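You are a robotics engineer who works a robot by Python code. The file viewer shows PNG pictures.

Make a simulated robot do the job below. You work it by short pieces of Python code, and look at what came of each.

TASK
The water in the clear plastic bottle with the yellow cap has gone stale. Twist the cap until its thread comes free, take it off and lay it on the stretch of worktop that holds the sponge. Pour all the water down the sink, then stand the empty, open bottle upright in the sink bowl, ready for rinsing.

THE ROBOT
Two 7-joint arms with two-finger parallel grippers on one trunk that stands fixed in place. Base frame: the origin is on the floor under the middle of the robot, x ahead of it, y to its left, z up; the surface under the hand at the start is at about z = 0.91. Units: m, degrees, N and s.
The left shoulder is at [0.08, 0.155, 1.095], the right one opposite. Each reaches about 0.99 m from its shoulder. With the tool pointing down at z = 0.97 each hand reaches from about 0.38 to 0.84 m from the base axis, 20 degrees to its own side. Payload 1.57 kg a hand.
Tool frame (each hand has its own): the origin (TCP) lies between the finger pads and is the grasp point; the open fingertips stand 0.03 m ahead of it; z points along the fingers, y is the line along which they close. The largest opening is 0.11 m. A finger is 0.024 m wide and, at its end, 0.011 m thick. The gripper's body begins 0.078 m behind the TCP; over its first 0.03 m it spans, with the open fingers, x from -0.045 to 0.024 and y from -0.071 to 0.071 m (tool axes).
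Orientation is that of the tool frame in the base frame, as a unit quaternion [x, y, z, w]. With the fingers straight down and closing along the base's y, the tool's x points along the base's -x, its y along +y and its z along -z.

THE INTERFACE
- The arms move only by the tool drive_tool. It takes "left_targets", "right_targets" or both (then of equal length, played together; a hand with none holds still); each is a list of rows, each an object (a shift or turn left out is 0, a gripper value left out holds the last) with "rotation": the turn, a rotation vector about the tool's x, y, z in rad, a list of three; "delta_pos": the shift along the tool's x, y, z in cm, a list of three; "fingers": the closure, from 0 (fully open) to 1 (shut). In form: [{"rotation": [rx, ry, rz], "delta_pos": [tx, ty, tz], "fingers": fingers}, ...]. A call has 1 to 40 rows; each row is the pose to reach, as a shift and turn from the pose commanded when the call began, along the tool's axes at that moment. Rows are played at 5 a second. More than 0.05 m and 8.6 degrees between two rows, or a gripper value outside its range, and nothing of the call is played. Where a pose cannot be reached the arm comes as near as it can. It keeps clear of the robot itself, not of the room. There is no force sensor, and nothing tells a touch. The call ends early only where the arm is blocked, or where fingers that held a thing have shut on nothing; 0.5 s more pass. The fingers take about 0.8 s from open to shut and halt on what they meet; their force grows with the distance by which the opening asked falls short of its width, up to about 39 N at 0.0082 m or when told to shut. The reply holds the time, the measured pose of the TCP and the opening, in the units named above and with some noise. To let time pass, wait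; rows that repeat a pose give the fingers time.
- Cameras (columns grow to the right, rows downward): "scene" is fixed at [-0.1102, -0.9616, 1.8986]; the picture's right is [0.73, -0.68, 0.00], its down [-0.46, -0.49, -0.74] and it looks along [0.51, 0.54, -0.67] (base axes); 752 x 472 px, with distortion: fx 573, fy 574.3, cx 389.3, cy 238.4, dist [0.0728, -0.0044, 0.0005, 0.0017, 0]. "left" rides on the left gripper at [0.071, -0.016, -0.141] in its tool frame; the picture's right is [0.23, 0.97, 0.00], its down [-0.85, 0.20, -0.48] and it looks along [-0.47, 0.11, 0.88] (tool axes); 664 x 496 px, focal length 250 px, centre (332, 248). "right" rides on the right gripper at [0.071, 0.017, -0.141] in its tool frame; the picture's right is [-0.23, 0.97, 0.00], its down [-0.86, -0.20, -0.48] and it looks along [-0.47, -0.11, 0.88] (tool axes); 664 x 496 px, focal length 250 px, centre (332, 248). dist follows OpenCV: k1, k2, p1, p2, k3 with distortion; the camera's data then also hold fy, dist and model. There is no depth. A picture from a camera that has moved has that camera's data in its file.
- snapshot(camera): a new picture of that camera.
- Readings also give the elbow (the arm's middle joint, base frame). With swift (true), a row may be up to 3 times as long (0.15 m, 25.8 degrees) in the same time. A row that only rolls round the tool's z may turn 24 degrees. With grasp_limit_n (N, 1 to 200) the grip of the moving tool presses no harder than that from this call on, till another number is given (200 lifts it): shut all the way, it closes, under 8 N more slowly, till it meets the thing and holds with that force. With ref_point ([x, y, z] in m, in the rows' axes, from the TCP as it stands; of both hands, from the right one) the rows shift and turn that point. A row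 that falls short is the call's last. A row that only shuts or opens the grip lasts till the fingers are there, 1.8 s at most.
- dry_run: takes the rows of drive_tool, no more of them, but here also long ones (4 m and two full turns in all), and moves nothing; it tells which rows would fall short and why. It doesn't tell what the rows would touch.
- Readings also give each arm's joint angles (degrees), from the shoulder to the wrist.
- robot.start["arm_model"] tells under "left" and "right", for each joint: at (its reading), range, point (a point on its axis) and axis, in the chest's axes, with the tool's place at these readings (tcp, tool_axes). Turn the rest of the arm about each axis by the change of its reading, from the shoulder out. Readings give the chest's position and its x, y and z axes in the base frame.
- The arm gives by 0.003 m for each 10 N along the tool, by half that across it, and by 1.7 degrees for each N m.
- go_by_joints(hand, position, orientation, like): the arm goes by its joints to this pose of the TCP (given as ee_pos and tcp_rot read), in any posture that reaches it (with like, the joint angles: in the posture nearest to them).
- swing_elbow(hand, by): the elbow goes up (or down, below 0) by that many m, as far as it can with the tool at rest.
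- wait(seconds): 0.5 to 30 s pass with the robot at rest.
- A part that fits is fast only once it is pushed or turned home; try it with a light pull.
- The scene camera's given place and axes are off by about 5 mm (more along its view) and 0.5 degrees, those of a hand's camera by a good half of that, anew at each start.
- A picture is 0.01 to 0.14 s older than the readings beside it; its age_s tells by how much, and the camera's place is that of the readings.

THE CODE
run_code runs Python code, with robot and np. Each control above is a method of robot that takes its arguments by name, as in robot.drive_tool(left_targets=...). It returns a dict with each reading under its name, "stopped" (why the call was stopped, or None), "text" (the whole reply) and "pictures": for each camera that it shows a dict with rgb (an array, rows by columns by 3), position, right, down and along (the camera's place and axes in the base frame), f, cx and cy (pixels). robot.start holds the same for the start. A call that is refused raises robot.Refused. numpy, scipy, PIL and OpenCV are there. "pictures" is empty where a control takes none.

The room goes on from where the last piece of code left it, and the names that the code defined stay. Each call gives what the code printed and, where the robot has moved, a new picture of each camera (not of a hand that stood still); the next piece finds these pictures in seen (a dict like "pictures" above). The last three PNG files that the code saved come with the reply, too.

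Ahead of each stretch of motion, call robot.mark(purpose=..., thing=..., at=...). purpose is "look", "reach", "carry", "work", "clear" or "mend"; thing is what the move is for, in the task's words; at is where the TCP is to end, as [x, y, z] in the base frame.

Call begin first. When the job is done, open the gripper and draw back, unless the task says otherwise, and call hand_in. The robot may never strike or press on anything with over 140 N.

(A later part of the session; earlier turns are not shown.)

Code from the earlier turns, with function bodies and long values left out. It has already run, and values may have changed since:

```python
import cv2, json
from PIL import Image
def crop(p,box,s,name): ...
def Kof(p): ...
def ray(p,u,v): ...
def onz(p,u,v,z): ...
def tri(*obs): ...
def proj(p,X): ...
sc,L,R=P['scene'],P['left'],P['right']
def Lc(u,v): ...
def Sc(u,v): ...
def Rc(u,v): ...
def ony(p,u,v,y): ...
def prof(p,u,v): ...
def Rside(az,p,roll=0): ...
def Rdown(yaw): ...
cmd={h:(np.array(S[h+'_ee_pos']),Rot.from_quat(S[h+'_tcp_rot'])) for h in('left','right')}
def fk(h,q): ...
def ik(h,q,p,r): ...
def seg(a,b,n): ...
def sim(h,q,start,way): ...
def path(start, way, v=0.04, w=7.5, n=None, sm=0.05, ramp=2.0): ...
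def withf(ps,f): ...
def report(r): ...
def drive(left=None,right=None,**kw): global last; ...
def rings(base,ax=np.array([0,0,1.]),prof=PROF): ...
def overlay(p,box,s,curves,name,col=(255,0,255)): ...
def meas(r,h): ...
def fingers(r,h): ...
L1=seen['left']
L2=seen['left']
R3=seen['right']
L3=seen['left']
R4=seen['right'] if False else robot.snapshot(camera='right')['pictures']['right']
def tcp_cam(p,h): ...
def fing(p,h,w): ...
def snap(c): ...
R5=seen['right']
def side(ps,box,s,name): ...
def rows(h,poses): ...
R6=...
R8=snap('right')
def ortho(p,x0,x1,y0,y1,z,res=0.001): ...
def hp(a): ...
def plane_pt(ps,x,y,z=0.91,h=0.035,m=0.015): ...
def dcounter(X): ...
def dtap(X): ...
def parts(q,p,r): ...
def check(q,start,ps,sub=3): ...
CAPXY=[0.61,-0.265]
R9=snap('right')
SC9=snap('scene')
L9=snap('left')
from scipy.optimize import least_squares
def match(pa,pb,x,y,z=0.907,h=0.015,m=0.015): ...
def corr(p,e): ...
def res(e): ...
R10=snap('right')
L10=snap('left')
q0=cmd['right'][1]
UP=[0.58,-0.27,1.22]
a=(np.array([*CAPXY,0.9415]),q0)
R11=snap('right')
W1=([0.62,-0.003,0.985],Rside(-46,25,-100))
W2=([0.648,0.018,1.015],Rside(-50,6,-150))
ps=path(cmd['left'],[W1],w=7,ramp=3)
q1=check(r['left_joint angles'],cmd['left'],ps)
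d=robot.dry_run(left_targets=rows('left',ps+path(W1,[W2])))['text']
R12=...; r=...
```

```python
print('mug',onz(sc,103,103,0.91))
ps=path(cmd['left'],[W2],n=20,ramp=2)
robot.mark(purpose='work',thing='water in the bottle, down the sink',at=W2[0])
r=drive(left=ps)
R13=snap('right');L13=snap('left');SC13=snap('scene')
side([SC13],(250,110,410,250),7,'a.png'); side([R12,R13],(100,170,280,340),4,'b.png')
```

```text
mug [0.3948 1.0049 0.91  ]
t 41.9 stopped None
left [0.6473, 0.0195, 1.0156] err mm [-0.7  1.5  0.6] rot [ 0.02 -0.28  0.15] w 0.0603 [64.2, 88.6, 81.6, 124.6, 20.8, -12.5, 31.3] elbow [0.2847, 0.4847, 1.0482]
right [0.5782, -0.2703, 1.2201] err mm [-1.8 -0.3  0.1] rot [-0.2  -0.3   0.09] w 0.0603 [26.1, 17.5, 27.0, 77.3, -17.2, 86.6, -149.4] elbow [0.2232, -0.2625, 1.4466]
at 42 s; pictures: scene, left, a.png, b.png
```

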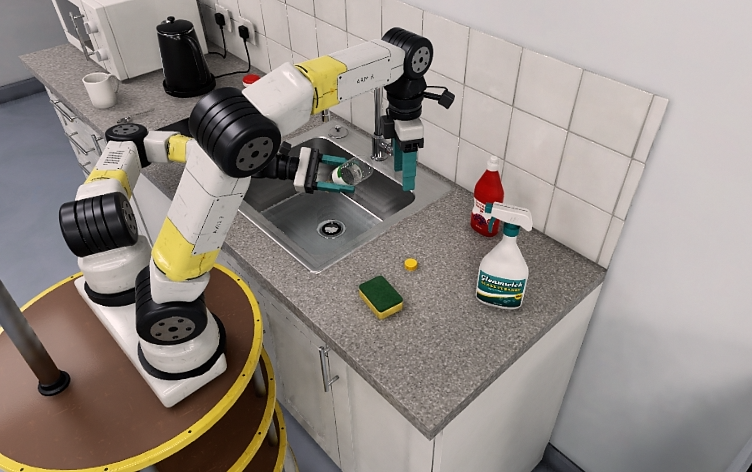

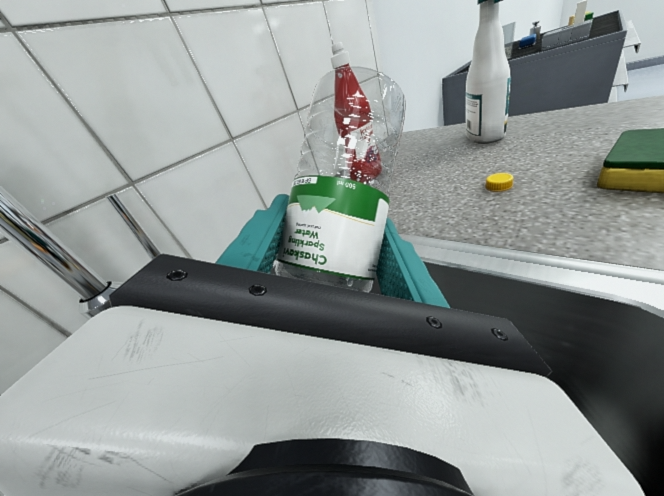

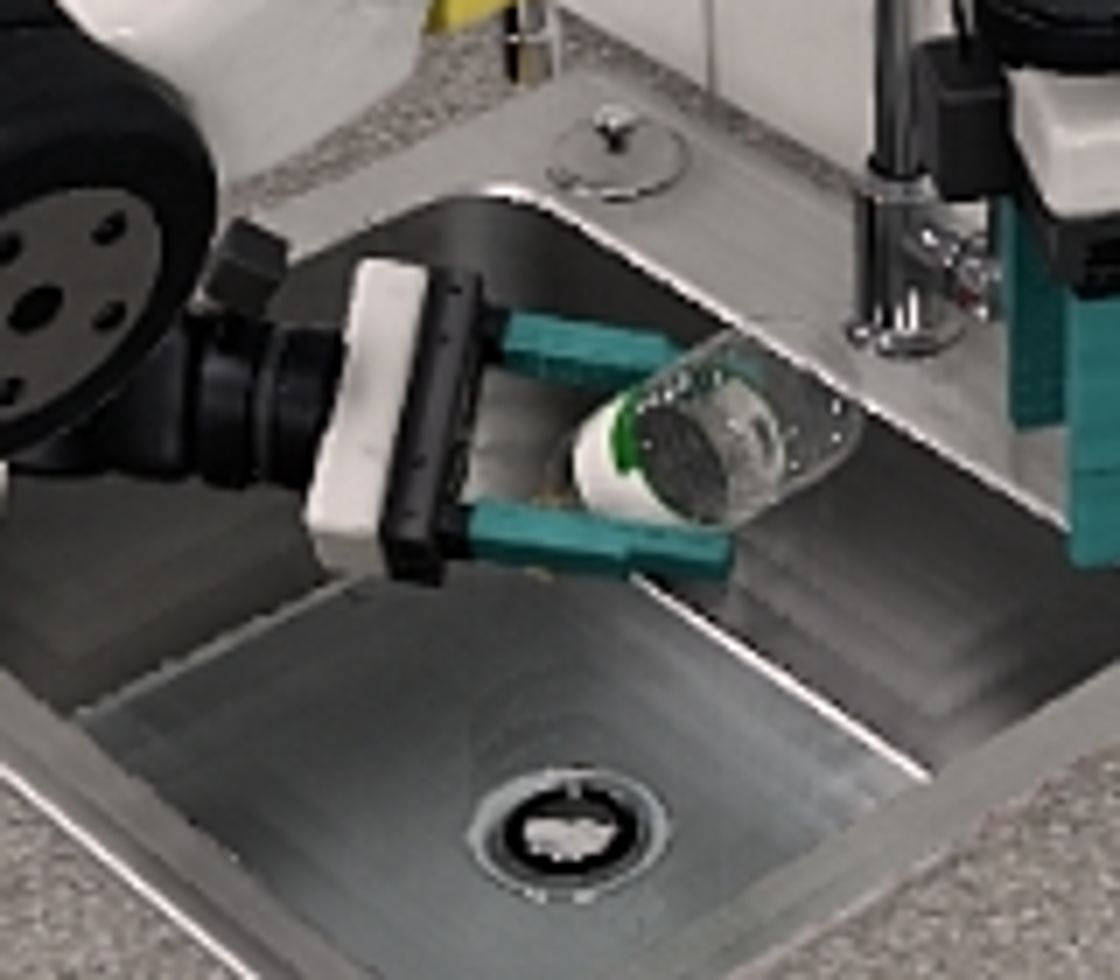

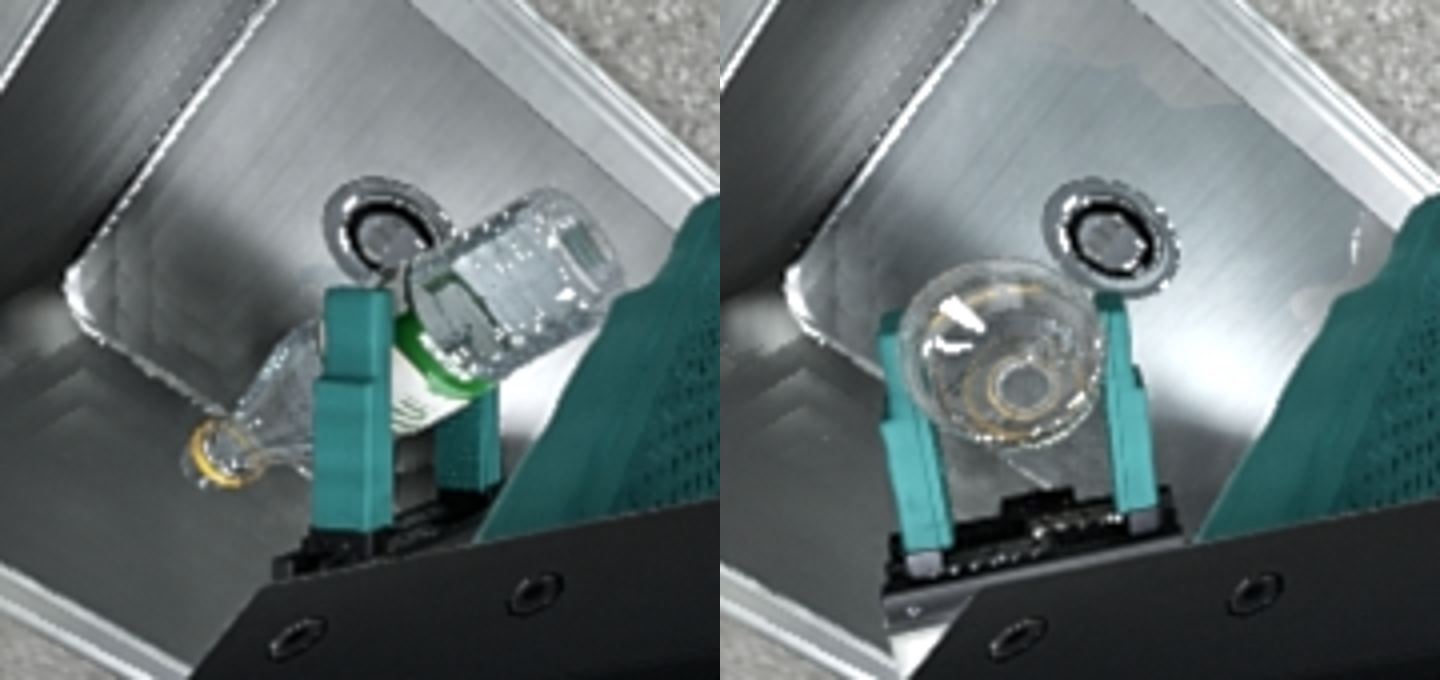

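```python
r=robot.wait(seconds=2); report(r)
R14=snap('right');SC14=snap('scene')
side([R13,R14],(100,170,280,340),4,'b.png')
# calibrate the three cameras on the worktop's texture, with the touched height 0.909
cams={'R':[R,R3,R4,R5,R6,R8,R9,R10,R11],'L':[L,L1,L2,L3],'S':[sc]}
def kind(p): return [k for k,v in cams.items() if any(p is x for x in v)][0]
M=[]
for pa,pb in [(R9,R8),(R9,R),(R9,R5),(R8,R),(R11,R),(L,R),(L,R8),(sc,R),(sc,R8),(sc,L),(L1,R8),(L2,R8)]:
    n0=len(M)
    for x in np.arange(0.36,0.82,0.05):
        for y in list(np.arange(-0.56,-0.15,0.05))+list(np.arange(-0.1,0.9,0.06) if x<0.4 else []):
            if not all(10<u[0]<654 and 10<u[1]<(460 if p is sc else 300) for p in(pa,pb) for u in proj(p,[x,y,0.909])): continue
            mx,a,b=match(pa,pb,x,y,z=0.909,h=0.022)
            if 0.8<mx<0.99999 and not(0.42<x<0.55 and -0.38<y<-0.22): M.append((pa,a,pb,b,kind(pa),kind(pb)))
    print(len(M)-n0,end=' ')
ix={'R':0,'L':6,'S':12}
def res(e):
    cc={}
    def c(p,k):
        if id(p) not in cc: cc[id(p)]=corr(p,e[ix[k]:ix[k]+6])
        return cc[id(p)]
    return np.concatenate([(onz(c(pa,ka),*a,0.909)-onz(c(pb,kb),*b,0.909))[:2]/0.002 for pa,a,pb,b,ka,kb in M]+[e/np.array(([0.005]*3+[0.003]*3)*2+[0.009]*3+[0.006]*3)])
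s=least_squares(res,np.zeros(18),loss='soft_l1'); E=s.x; print(E.reshape(3,6),np.median(np.abs(s.fun)))
def cal(p,k): return corr(p,E[ix[k]:ix[k]+6])
views=[(sc,'S'),(L,'L'),(R,'R'),(R3,'R'),(R5,'R'),(R6,'R'),(R9,'R'),(R10,'R')]
ims=[ortho(cal(p,k),0.60,0.74,0.07,0.21,0.735,res=0.0004)[:350,:350].copy() for p,k in views]
for im in ims: cv2.circle(im,(175,175),110,(255,0,255),1)
Image.fromarray(np.vstack([np.hstack(ims[:4]),np.hstack(ims[4:])])).save('a.png')
```

```text
t 44.2 stopped None
left [0.6471, 0.0195, 1.0158] err mm [-0.9  1.5  0.8] rot [ 0.09 -0.29  0.09] w 0.0603 [64.3, 88.6, 81.7, 124.6, 20.8, -12.5, 31.3] elbow [0.2834, 0.4877, 1.0471]
right [0.5782, -0.2703, 1.2201] err mm [-1.8 -0.3  0.1] rot [-0.2  -0.3   0.09] w 0.0603 [26.1, 17.5, 27.0, 77.3, -17.2, 86.6, -149.4] elbow [0.2232, -0.2625, 1.4466]
18 18 10 38 47 28 23 56 36 35 18 12 [[-0.002   0.0029  0.0068  0.0022  0.0013 -0.0037]
 [-0.0036 -0.004  -0.0034  0.0005 -0.     -0.0002]
 [ 0.0031  0.0028  0.0071 -0.0039  0.002  -0.0052]] 0.11804941913813594
at 44 s; pictures: scene, b.png, a.png
```

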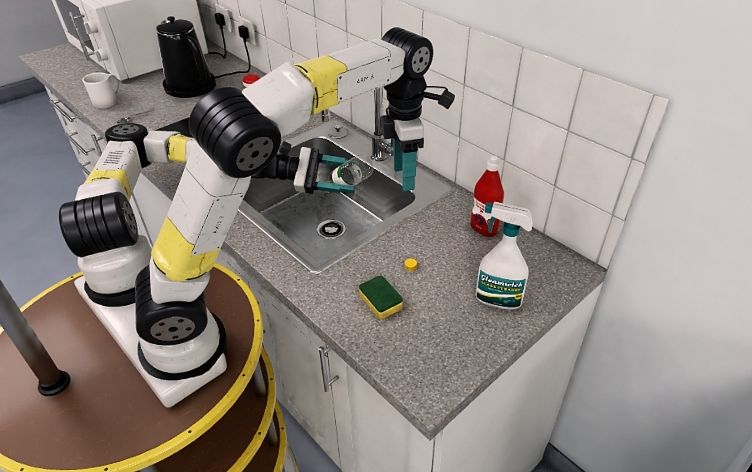

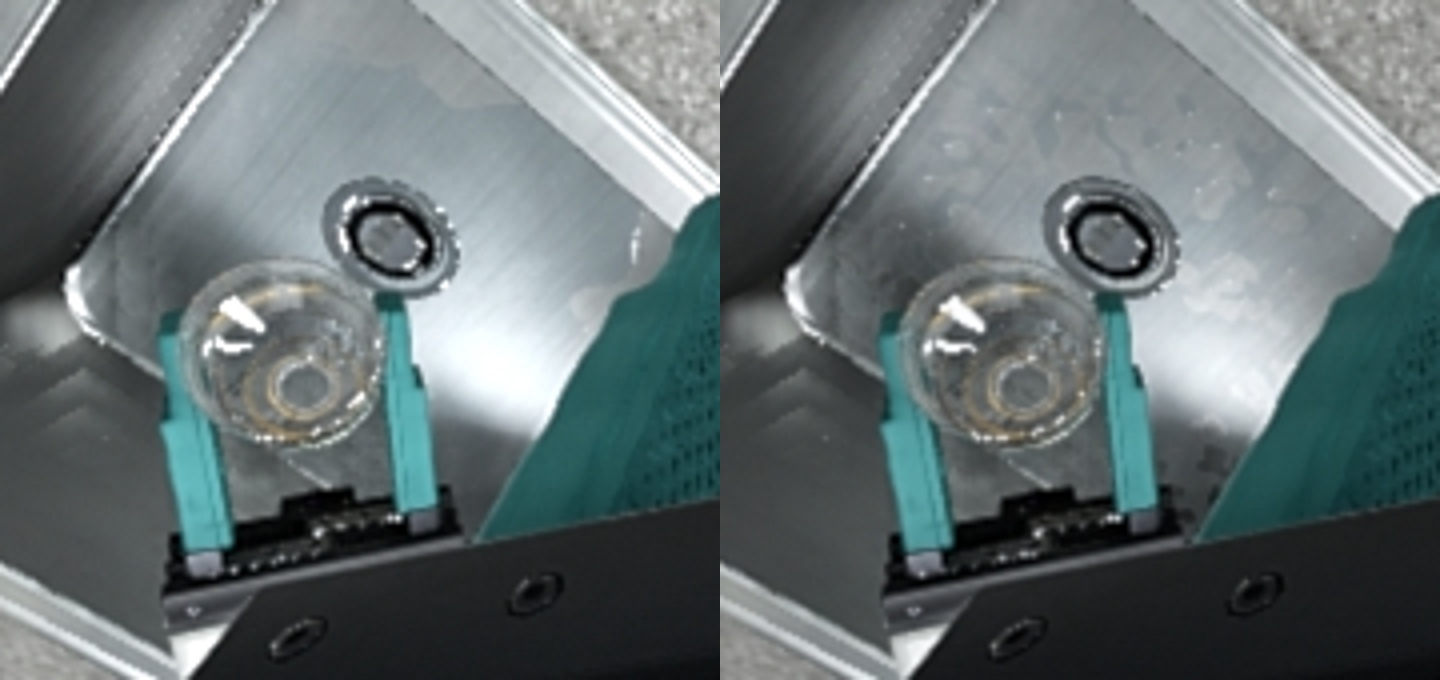

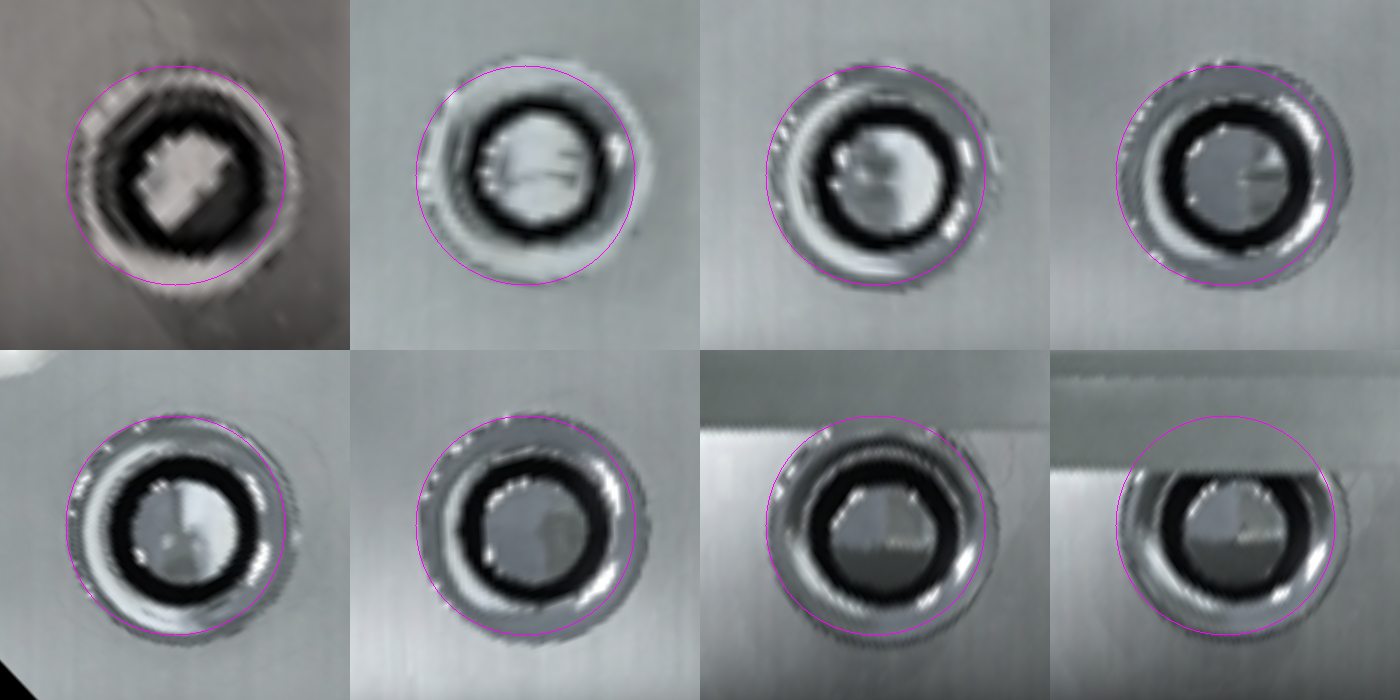

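```python
PL=np.array([0.70,0.025,0.830]); Rp=Rside(-44,30)
ps=path(cmd['left'],[([0.645,0.012,0.98],Rside(-46,25,-100)),([0.685,0.022,0.90],Rp),(PL+[0,0,0.015],Rp)],v=0.02,w=7.8,sm=0.03); print(len(ps))
q1=check(r['left_joint angles'],cmd['left'],ps+[(PL,Rp)])
back=[(PL-Rp.apply([0,0,0.09]),Rp),([0.57,0.10,1.08],Rside(-35,50))]
check(q1,(PL,Rp),path((PL,Rp),back))
d=robot.dry_run(left_targets=rows('left',ps+[(PL,Rp)]+back))['text']; print(d)
```

```text
25
q [ 35.  66.  39. 110. -36. -20. -36.] elbow [0.4  0.37 1.2 ] tilt 0 mouth [0.7   0.025 0.947] {'elbow': [0.06, 0.274], 'upper': [0.085, 0.299], 'fore': [0.047, 0.116], 'wrist': [0.037, 0.106], 'hand': [0.083, 0.053], 'cam': [0.039, 0.13], 'bottle': [-0.001, 0.108], 'neck': [0.092, 0.064]}
q [ 66.  18.  74. 127. -19.  15. -19.] elbow [0.17 0.32 1.44] tilt 20 mouth [0.603 0.077 1.19 ] {'elbow': [0.205, 0.282], 'upper': [0.19, 0.307], 'fore': [0.037, 0.139], 'wrist': [0.027, 0.131], 'hand': [0.052, 0.063], 'cam': [0.01, 0.201], 'bottle': [0.078, 0.081], 'neck': [0.099, 0.082]}
every row is in reach
at 44 s; pictures: scene
```

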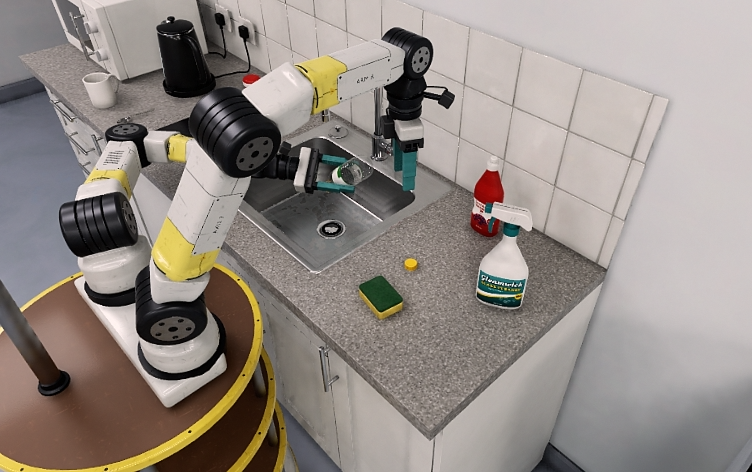

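```python
PL=np.array([0.71,0.03,0.830]); Rp=Rside(-46,30)
ps=path(cmd['left'],[([0.635,0.035,0.985],Rside(-47,24,-100)),([0.675,0.042,0.94],Rp),(PL+[0,0,0.04],Rp),(PL+[0,0,0.015],Rp)],v=0.022,w=7.8,sm=0.03); print(len(ps))
q1=check(r['left_joint angles'],cmd['left'],ps+[(PL,Rp)])
back=[(PL-Rp.apply([0,0,0.07])+[0,0,0.01],Rp),([0.62,0.07,1.0],Rside(-43,36)),([0.53,0.10,1.12],Rside(-35,48))]
check(q1,(PL,Rp),path((PL,Rp),back))
d=robot.dry_run(left_targets=rows('left',ps+[(PL,Rp)]+back))['text']; print(d)
```

```text
27
q [ 39.  68.  43. 107. -40. -15. -37.] elbow [0.39 0.38 1.18] tilt 0 mouth [0.71  0.03  0.947] {'elbow': [0.06, 0.286], 'upper': [0.085, 0.311], 'fore': [0.059, 0.103], 'wrist': [0.051, 0.093], 'hand': [0.082, 0.045], 'cam': [0.05, 0.13], 'bottle': [0.025, 0.09], 'neck': [0.092, 0.038]}
q [ 94.  18. 105. 131. -19.  18. -17.] elbow [0.11 0.33 1.45] tilt 18 mouth [0.56  0.079 1.231] {'elbow': [0.186, 0.293], 'upper': [0.181, 0.318], 'fore': [0.054, 0.129], 'wrist': [0.044, 0.119], 'hand': [0.072, 0.045], 'cam': [0.035, 0.181], 'bottle': [0.077, 0.082], 'neck': [0.098, 0.082]}
every row is in reach
at 44 s; pictures: scene
```

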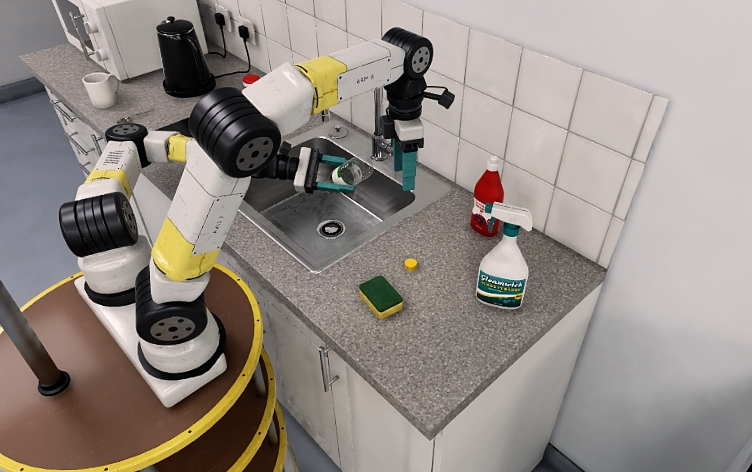

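```python
sp,e=tri((cal(sc,'S'),325.6,121),(cal(R,'R'),651,197),(cal(R11,'R'),62,335)); print(sp,e)
if np.linalg.norm(sp-[0.70,0.159,1.086])<0.018:
    robot.mark(purpose='carry',thing='empty bottle',at=PL.tolist())
    r=drive(left=ps)
    R15=snap('right');L15=snap('left');SC15=snap('scene'); print(tcp_cam(L15,'left')[0])
    side([L2,L15],(250,40,430,300),4,'a.png'); side([SC15],(270,120,430,260),7,'b.png')
```

```text
[0.6881 0.134  1.1144] [0.004, 0.0036, 0.0031]
at 44 s; pictures: none, as the robot has not moved
```

```python
tap=np.array([[0.875,0.138,z] for z in np.linspace(0.91,1.17,8)]+[[0.781+0.094*np.cos(a),0.138,1.17+0.094*np.sin(a)] for a in np.linspace(0,np.pi,12)]+[[0.687,0.138,z] for z in np.linspace(1.17,1.108,5)])
q1=check(r['left_joint angles'],cmd['left'],ps+[(PL,Rp)])
check(q1,(PL,Rp),path((PL,Rp),back))
overlay(cal(SC9,'S'),(290,30,420,170),6,[tap],'a.png')
```

```text
q [ 39.  68.  43. 107. -40. -15. -37.] elbow [0.39 0.38 1.18] tilt 0 mouth [0.71  0.03  0.947] {'elbow': [0.06, 0.289], 'upper': [0.085, 0.314], 'fore': [0.059, 0.108], 'wrist': [0.051, 0.098], 'hand': [0.082, 0.047], 'cam': [0.05, 0.112], 'bottle': [0.025, 0.094], 'neck': [0.092, 0.046]}
q [ 94.  18. 105. 131. -19.  18. -17.] elbow [0.11 0.33 1.45] tilt 18 mouth [0.56  0.079 1.231] {'elbow': [0.186, 0.296], 'upper': [0.181, 0.321], 'fore': [0.054, 0.142], 'wrist': [0.044, 0.132], 'hand': [0.072, 0.044], 'cam': [0.035, 0.182], 'bottle': [0.077, 0.069], 'neck': [0.098, 0.063]}
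at 44 s; pictures: a.png
```

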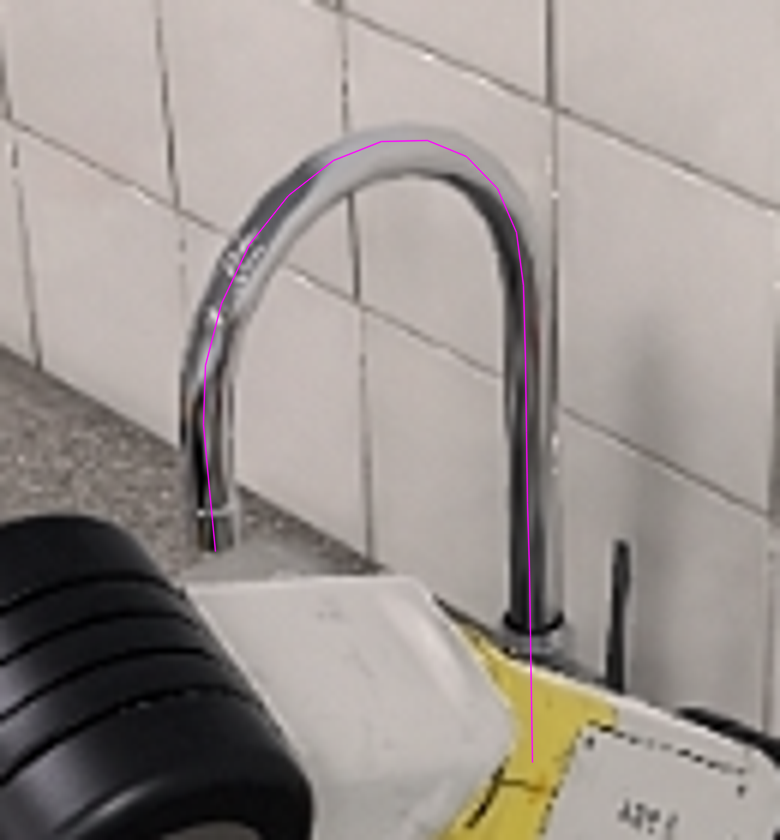

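```python
robot.mark(purpose='carry',thing='empty bottle',at=PL.tolist())
r=drive(left=ps)
R15=snap('right');L15=snap('left');SC15=snap('scene'); print(tcp_cam(L15,'left')[0])
side([L2,L15],(250,40,430,300),4,'a.png'); side([SC15],(270,120,430,260),7,'b.png'); side([R15],(90,130,270,320),5,'c.png')
```

```text
t 49.8 stopped None
left [0.7095, 0.0317, 0.8448] err mm [-0.5  1.7 -0.2] rot [ 0.02 -0.1   0.21] w 0.0603 [39.2, 66.3, 44.5, 108.4, -37.3, -14.6, -38.3] elbow [0.3842, 0.3851, 1.1927]
right [0.5782, -0.2705, 1.2201] err mm [-1.8 -0.5  0.1] rot [-0.2  -0.3   0.09] w 0.0603 [26.1, 17.4, 27.0, 77.4, -17.1, 86.6, -149.4] elbow [0.2232, -0.2625, 1.4466]
[0.7106 0.0294 0.8459]
at 50 s; pictures: scene, left, a.png, b.png, c.png
```

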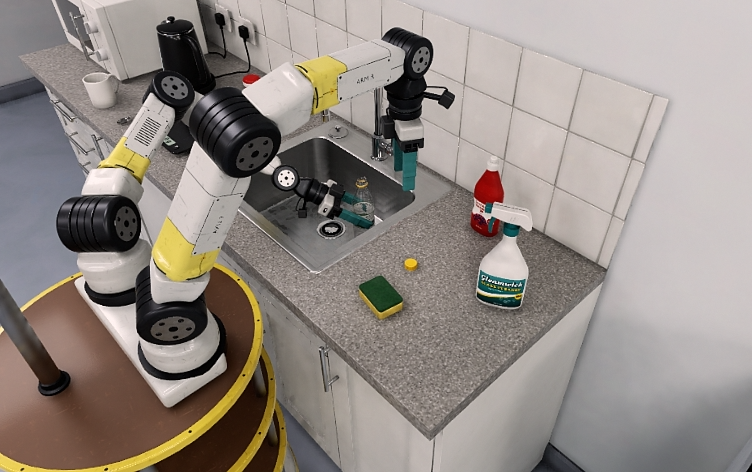

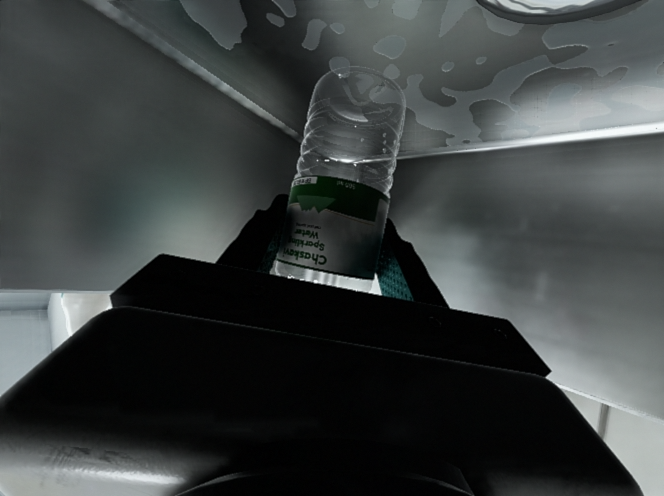

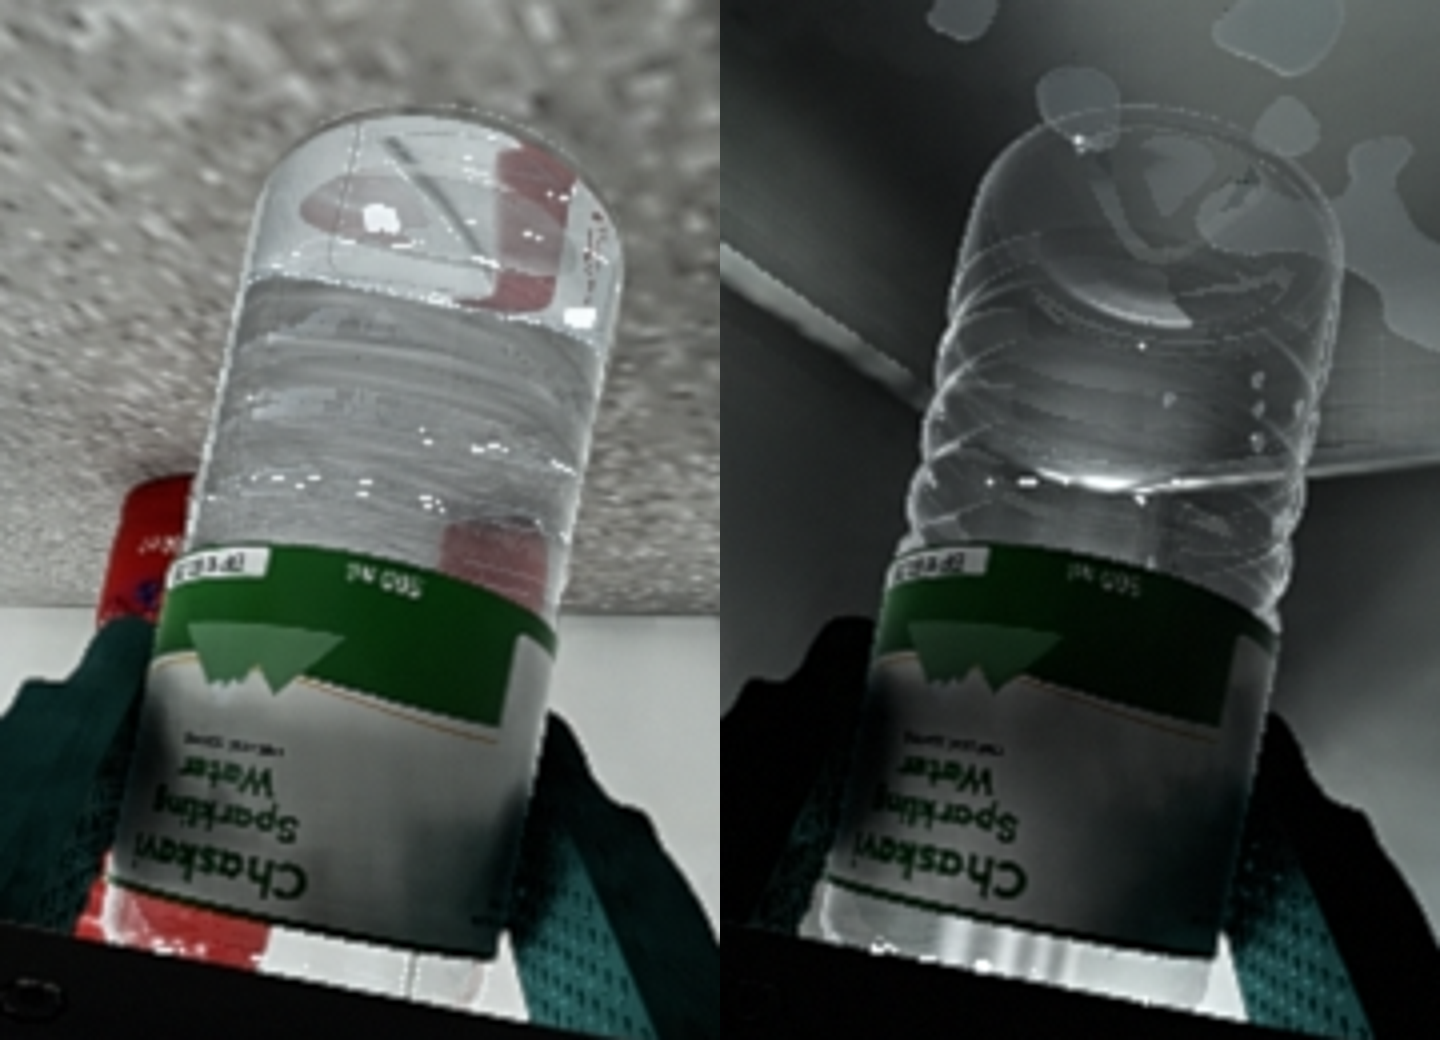

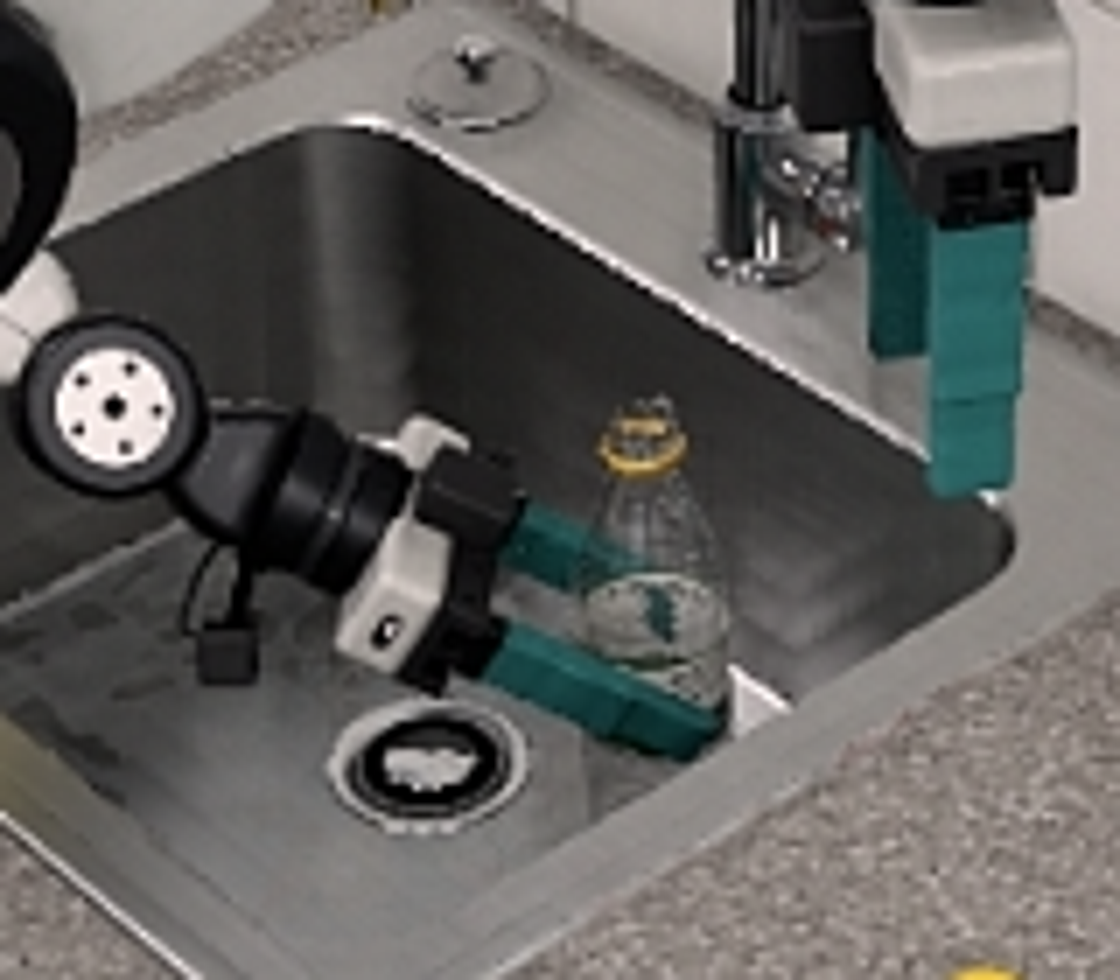

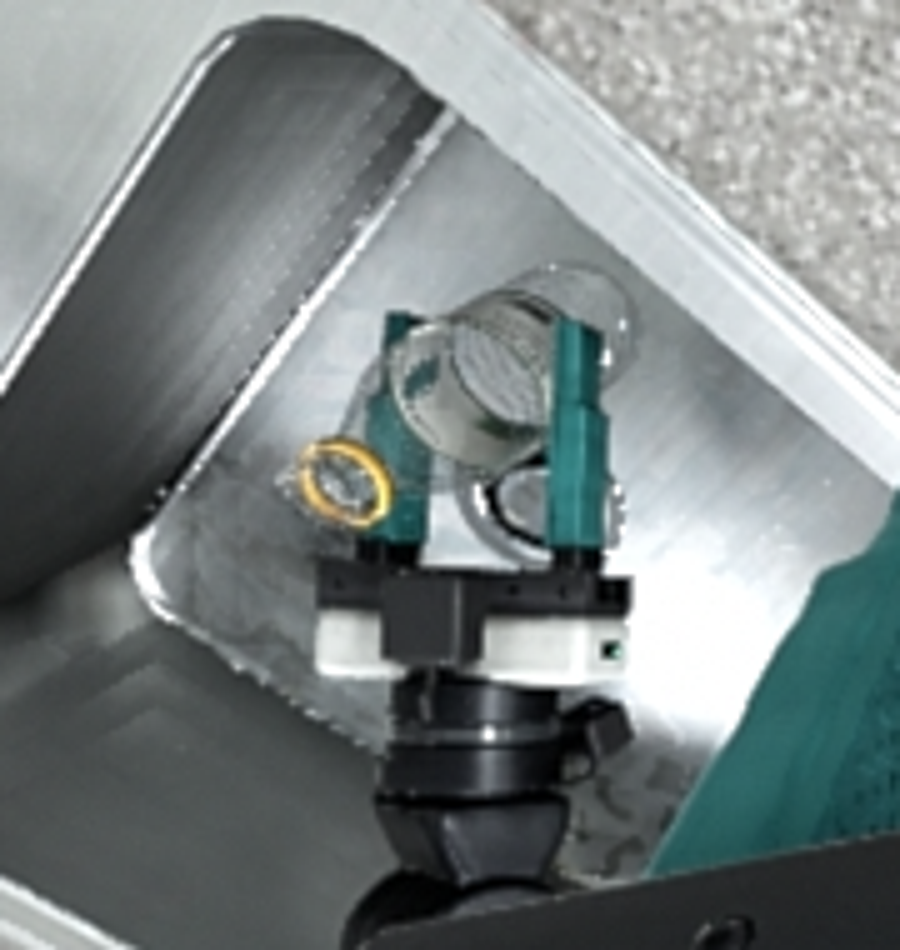

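```python
th=np.linspace(0,2*np.pi,100)
cur=[np.stack([0.6735+0.046*np.cos(th),0.139+0.046*np.sin(th),np.full(100,z)],1) for z in(0.729,0.739,0.749)]
overlay(cal(L15,'L'),(440,0,664,80),6,cur,'a.png'); print(tcp_cam(L2,'left')[0])
```

```text
[ 0.7585 -0.1803  1.003 ]
at 50 s; pictures: a.png
```

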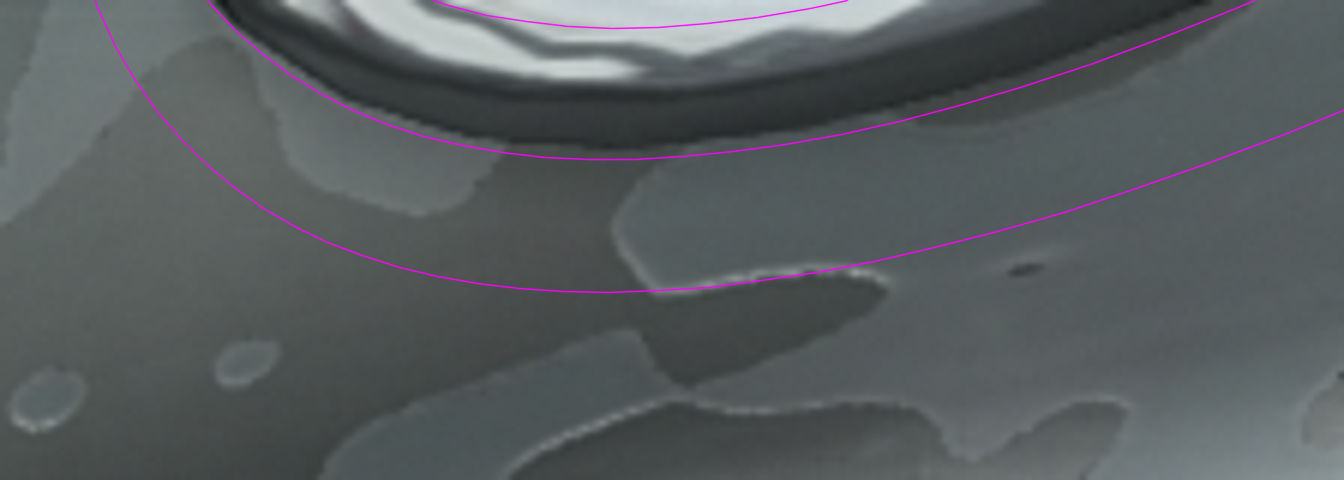

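```python
robot.mark(purpose='carry',thing='empty bottle',at=PL.tolist())
r=drive(left=[(PL+[0,0,dz],Rp) for dz in(0.012,0.008,0.0045,0.002,0.0)])
L16=snap('left'); print(tcp_cam(L16,'left')[0])
side([L15,L16],(280,10,460,190),4,'a.png')
a,b=cal(L15,'L'),cal(L16,'L')
for (x0,x1,y0,y1) in [(0.66,0.76,0.065,0.09),(0.62,0.665,-0.03,0.07),(0.745,0.79,0.03,0.14)]:
    sco=[]
    for z in np.arange(0.715,0.76,0.001):
        A_=hp(ortho(a,x0,x1,y0,y1,z,0.0005));B_=hp(ortho(b,x0,x1,y0,y1,z,0.0005)); sco.append((round(float(np.corrcoef(A_.ravel(),B_.ravel())[0,1]),3),round(z,3)))
    print(max(sco))
```

```text
t 51.0 stopped None
left [0.7092, 0.0303, 0.8324] err mm [-0.8  0.3  2.4] rot [-0.07 -0.06  0.16] w 0.0603 [39.1, 67.9, 43.9, 107.7, -38.0, -15.1, -38.7] elbow [0.3873, 0.3849, 1.1809]
right [0.5782, -0.2705, 1.2201] err mm [-1.8 -0.5  0.1] rot [-0.2  -0.3   0.09] w 0.0603 [26.1, 17.4, 27.0, 77.4, -17.2, 86.6, -149.4] elbow [0.2232, -0.2625, 1.4466]
[0.7107 0.0304 0.8328]
(0.132, np.float64(0.738))
(0.238, np.float64(0.723))
(0.676, np.float64(0.737))
at 51 s; pictures: scene, left, a.png
```

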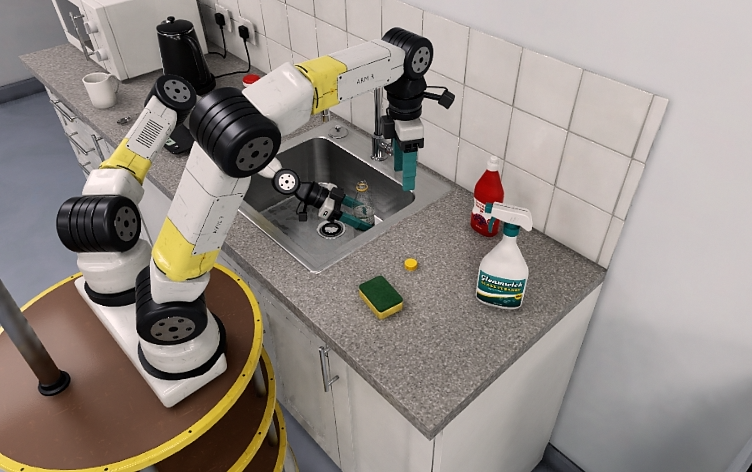

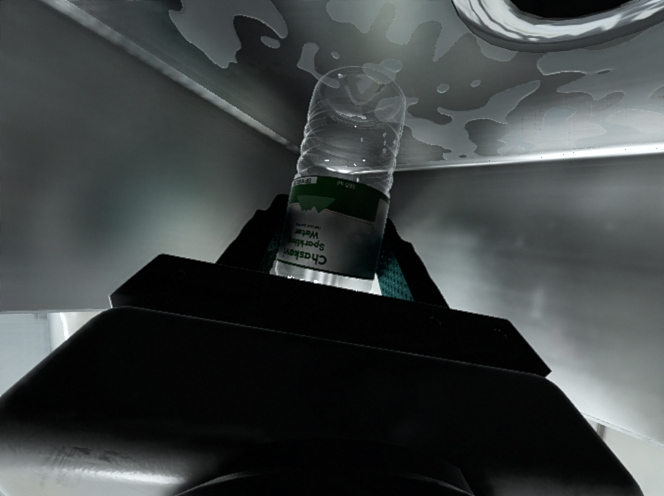

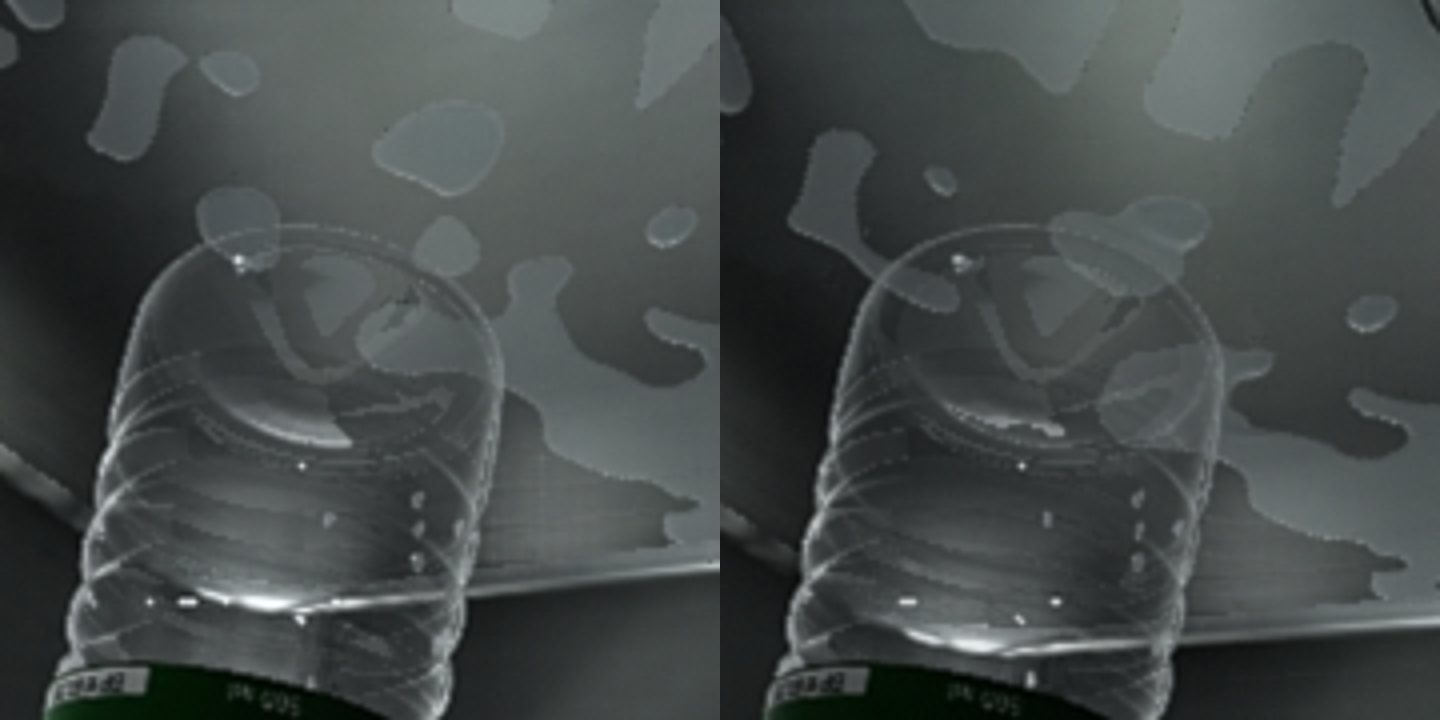

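```python
robot.mark(purpose='clear',thing='empty bottle',at=[0.55,0.10,1.10])
r=drive(left=[(PL+[0,0,0.0007],Rp,0.38),(PL+[0,0,0.0007],Rp,0.0)])
L17=snap('left'); side([L16,L17],(220,40,460,300),3,'a.png')
```

```text
t 52.6 stopped None
left [0.7085, 0.03, 0.8312] err mm [-1.5  0.   0.5] rot [-0.07 -0.06  0.16] w 0.11 [39.2, 68.0, 43.9, 107.6, -38.1, -14.9, -38.6] elbow [0.3876, 0.3865, 1.1797]
right [0.5782, -0.2705, 1.2201] err mm [-1.8 -0.5  0.1] rot [-0.2  -0.3   0.09] w 0.0603 [26.1, 17.4, 27.0, 77.4, -17.2, 86.6, -149.4] elbow [0.2232, -0.2625, 1.4466]
at 53 s; pictures: scene, left, a.png
```

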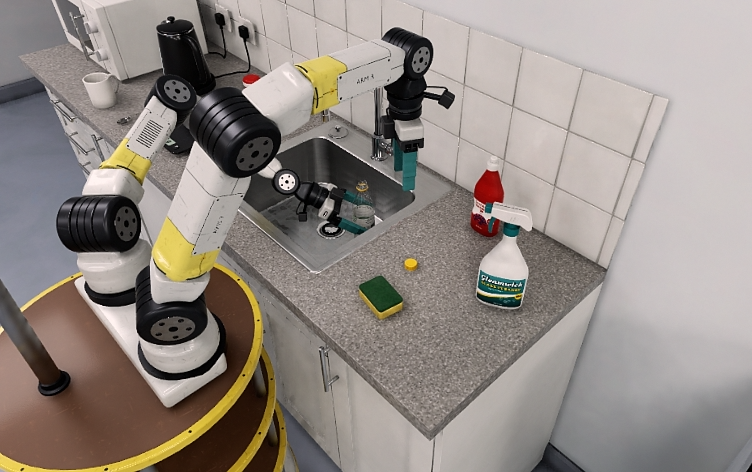

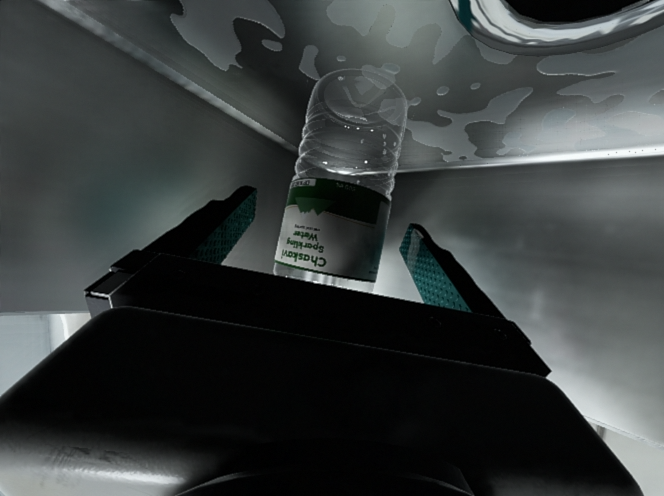

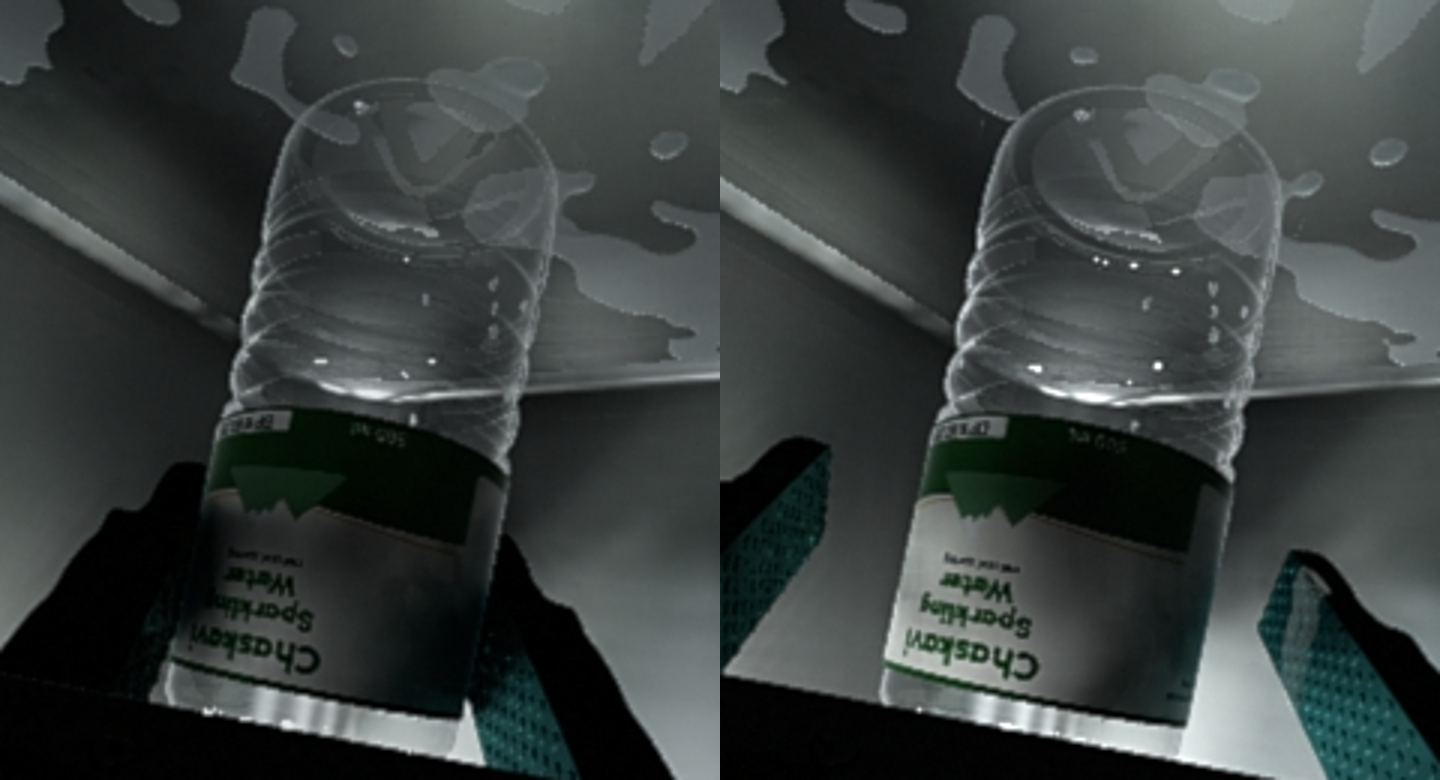

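```python
back=[(PL-Rp.apply([0,0,0.07])+[0,0,0.01],Rp),([0.615,0.075,1.0],Rside(-43,38)),([0.54,0.10,1.11],Rside(-33,55))]
ps=path(cmd['left'],back,v=0.028,sm=0.03,ramp=3); check(r['left_joint angles'],cmd['left'],ps)
robot.mark(purpose='clear',thing='empty bottle',at=back[-1][0])
r=drive(left=ps,right=withf([cmd['right']]*len(ps),np.maximum(0,0.45-0.1*np.arange(1,len(ps)+1))))
SC18=snap('scene');R18=snap('right')
side([SC18],(280,130,540,330),5,'a.png'); side([sc,SC18],(0,0,300,200),2,'b.png'); side([R18],(0,0,460,400),3,'c.png')
```

```text
q [ 82.  12.  92. 126. -11.  24. -20.] elbow [0.13 0.29 1.46] tilt 25 mouth [0.581 0.073 1.216] {'elbow': [0.181, 0.294], 'upper': [0.178, 0.319], 'fore': [0.053, 0.141], 'wrist': [0.043, 0.131], 'hand': [0.069, 0.046], 'cam': [0.032, 0.182], 'bottle': [0.074, 0.068], 'neck': [0.095, 0.064]}
t 56.9 stopped None
left [0.5387, 0.1016, 1.1131] err mm [-1.3  1.6  3.1] rot [-0.01 -0.2   0.  ] w 0.11 [87.4, 12.2, 97.3, 127.0, -12.6, 24.3, -18.7] elbow [0.1222, 0.288, 1.4621]
right [0.578, -0.2706, 1.22] err mm [-2.  -0.6  0. ] rot [0.03 0.11 0.2 ] w 0.1103 [25.9, 17.8, 27.0, 77.1, -17.3, 87.0, -149.3] elbow [0.2258, -0.2634, 1.4447]
at 57 s; pictures: scene, right, left, a.png, b.png, c.png
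```

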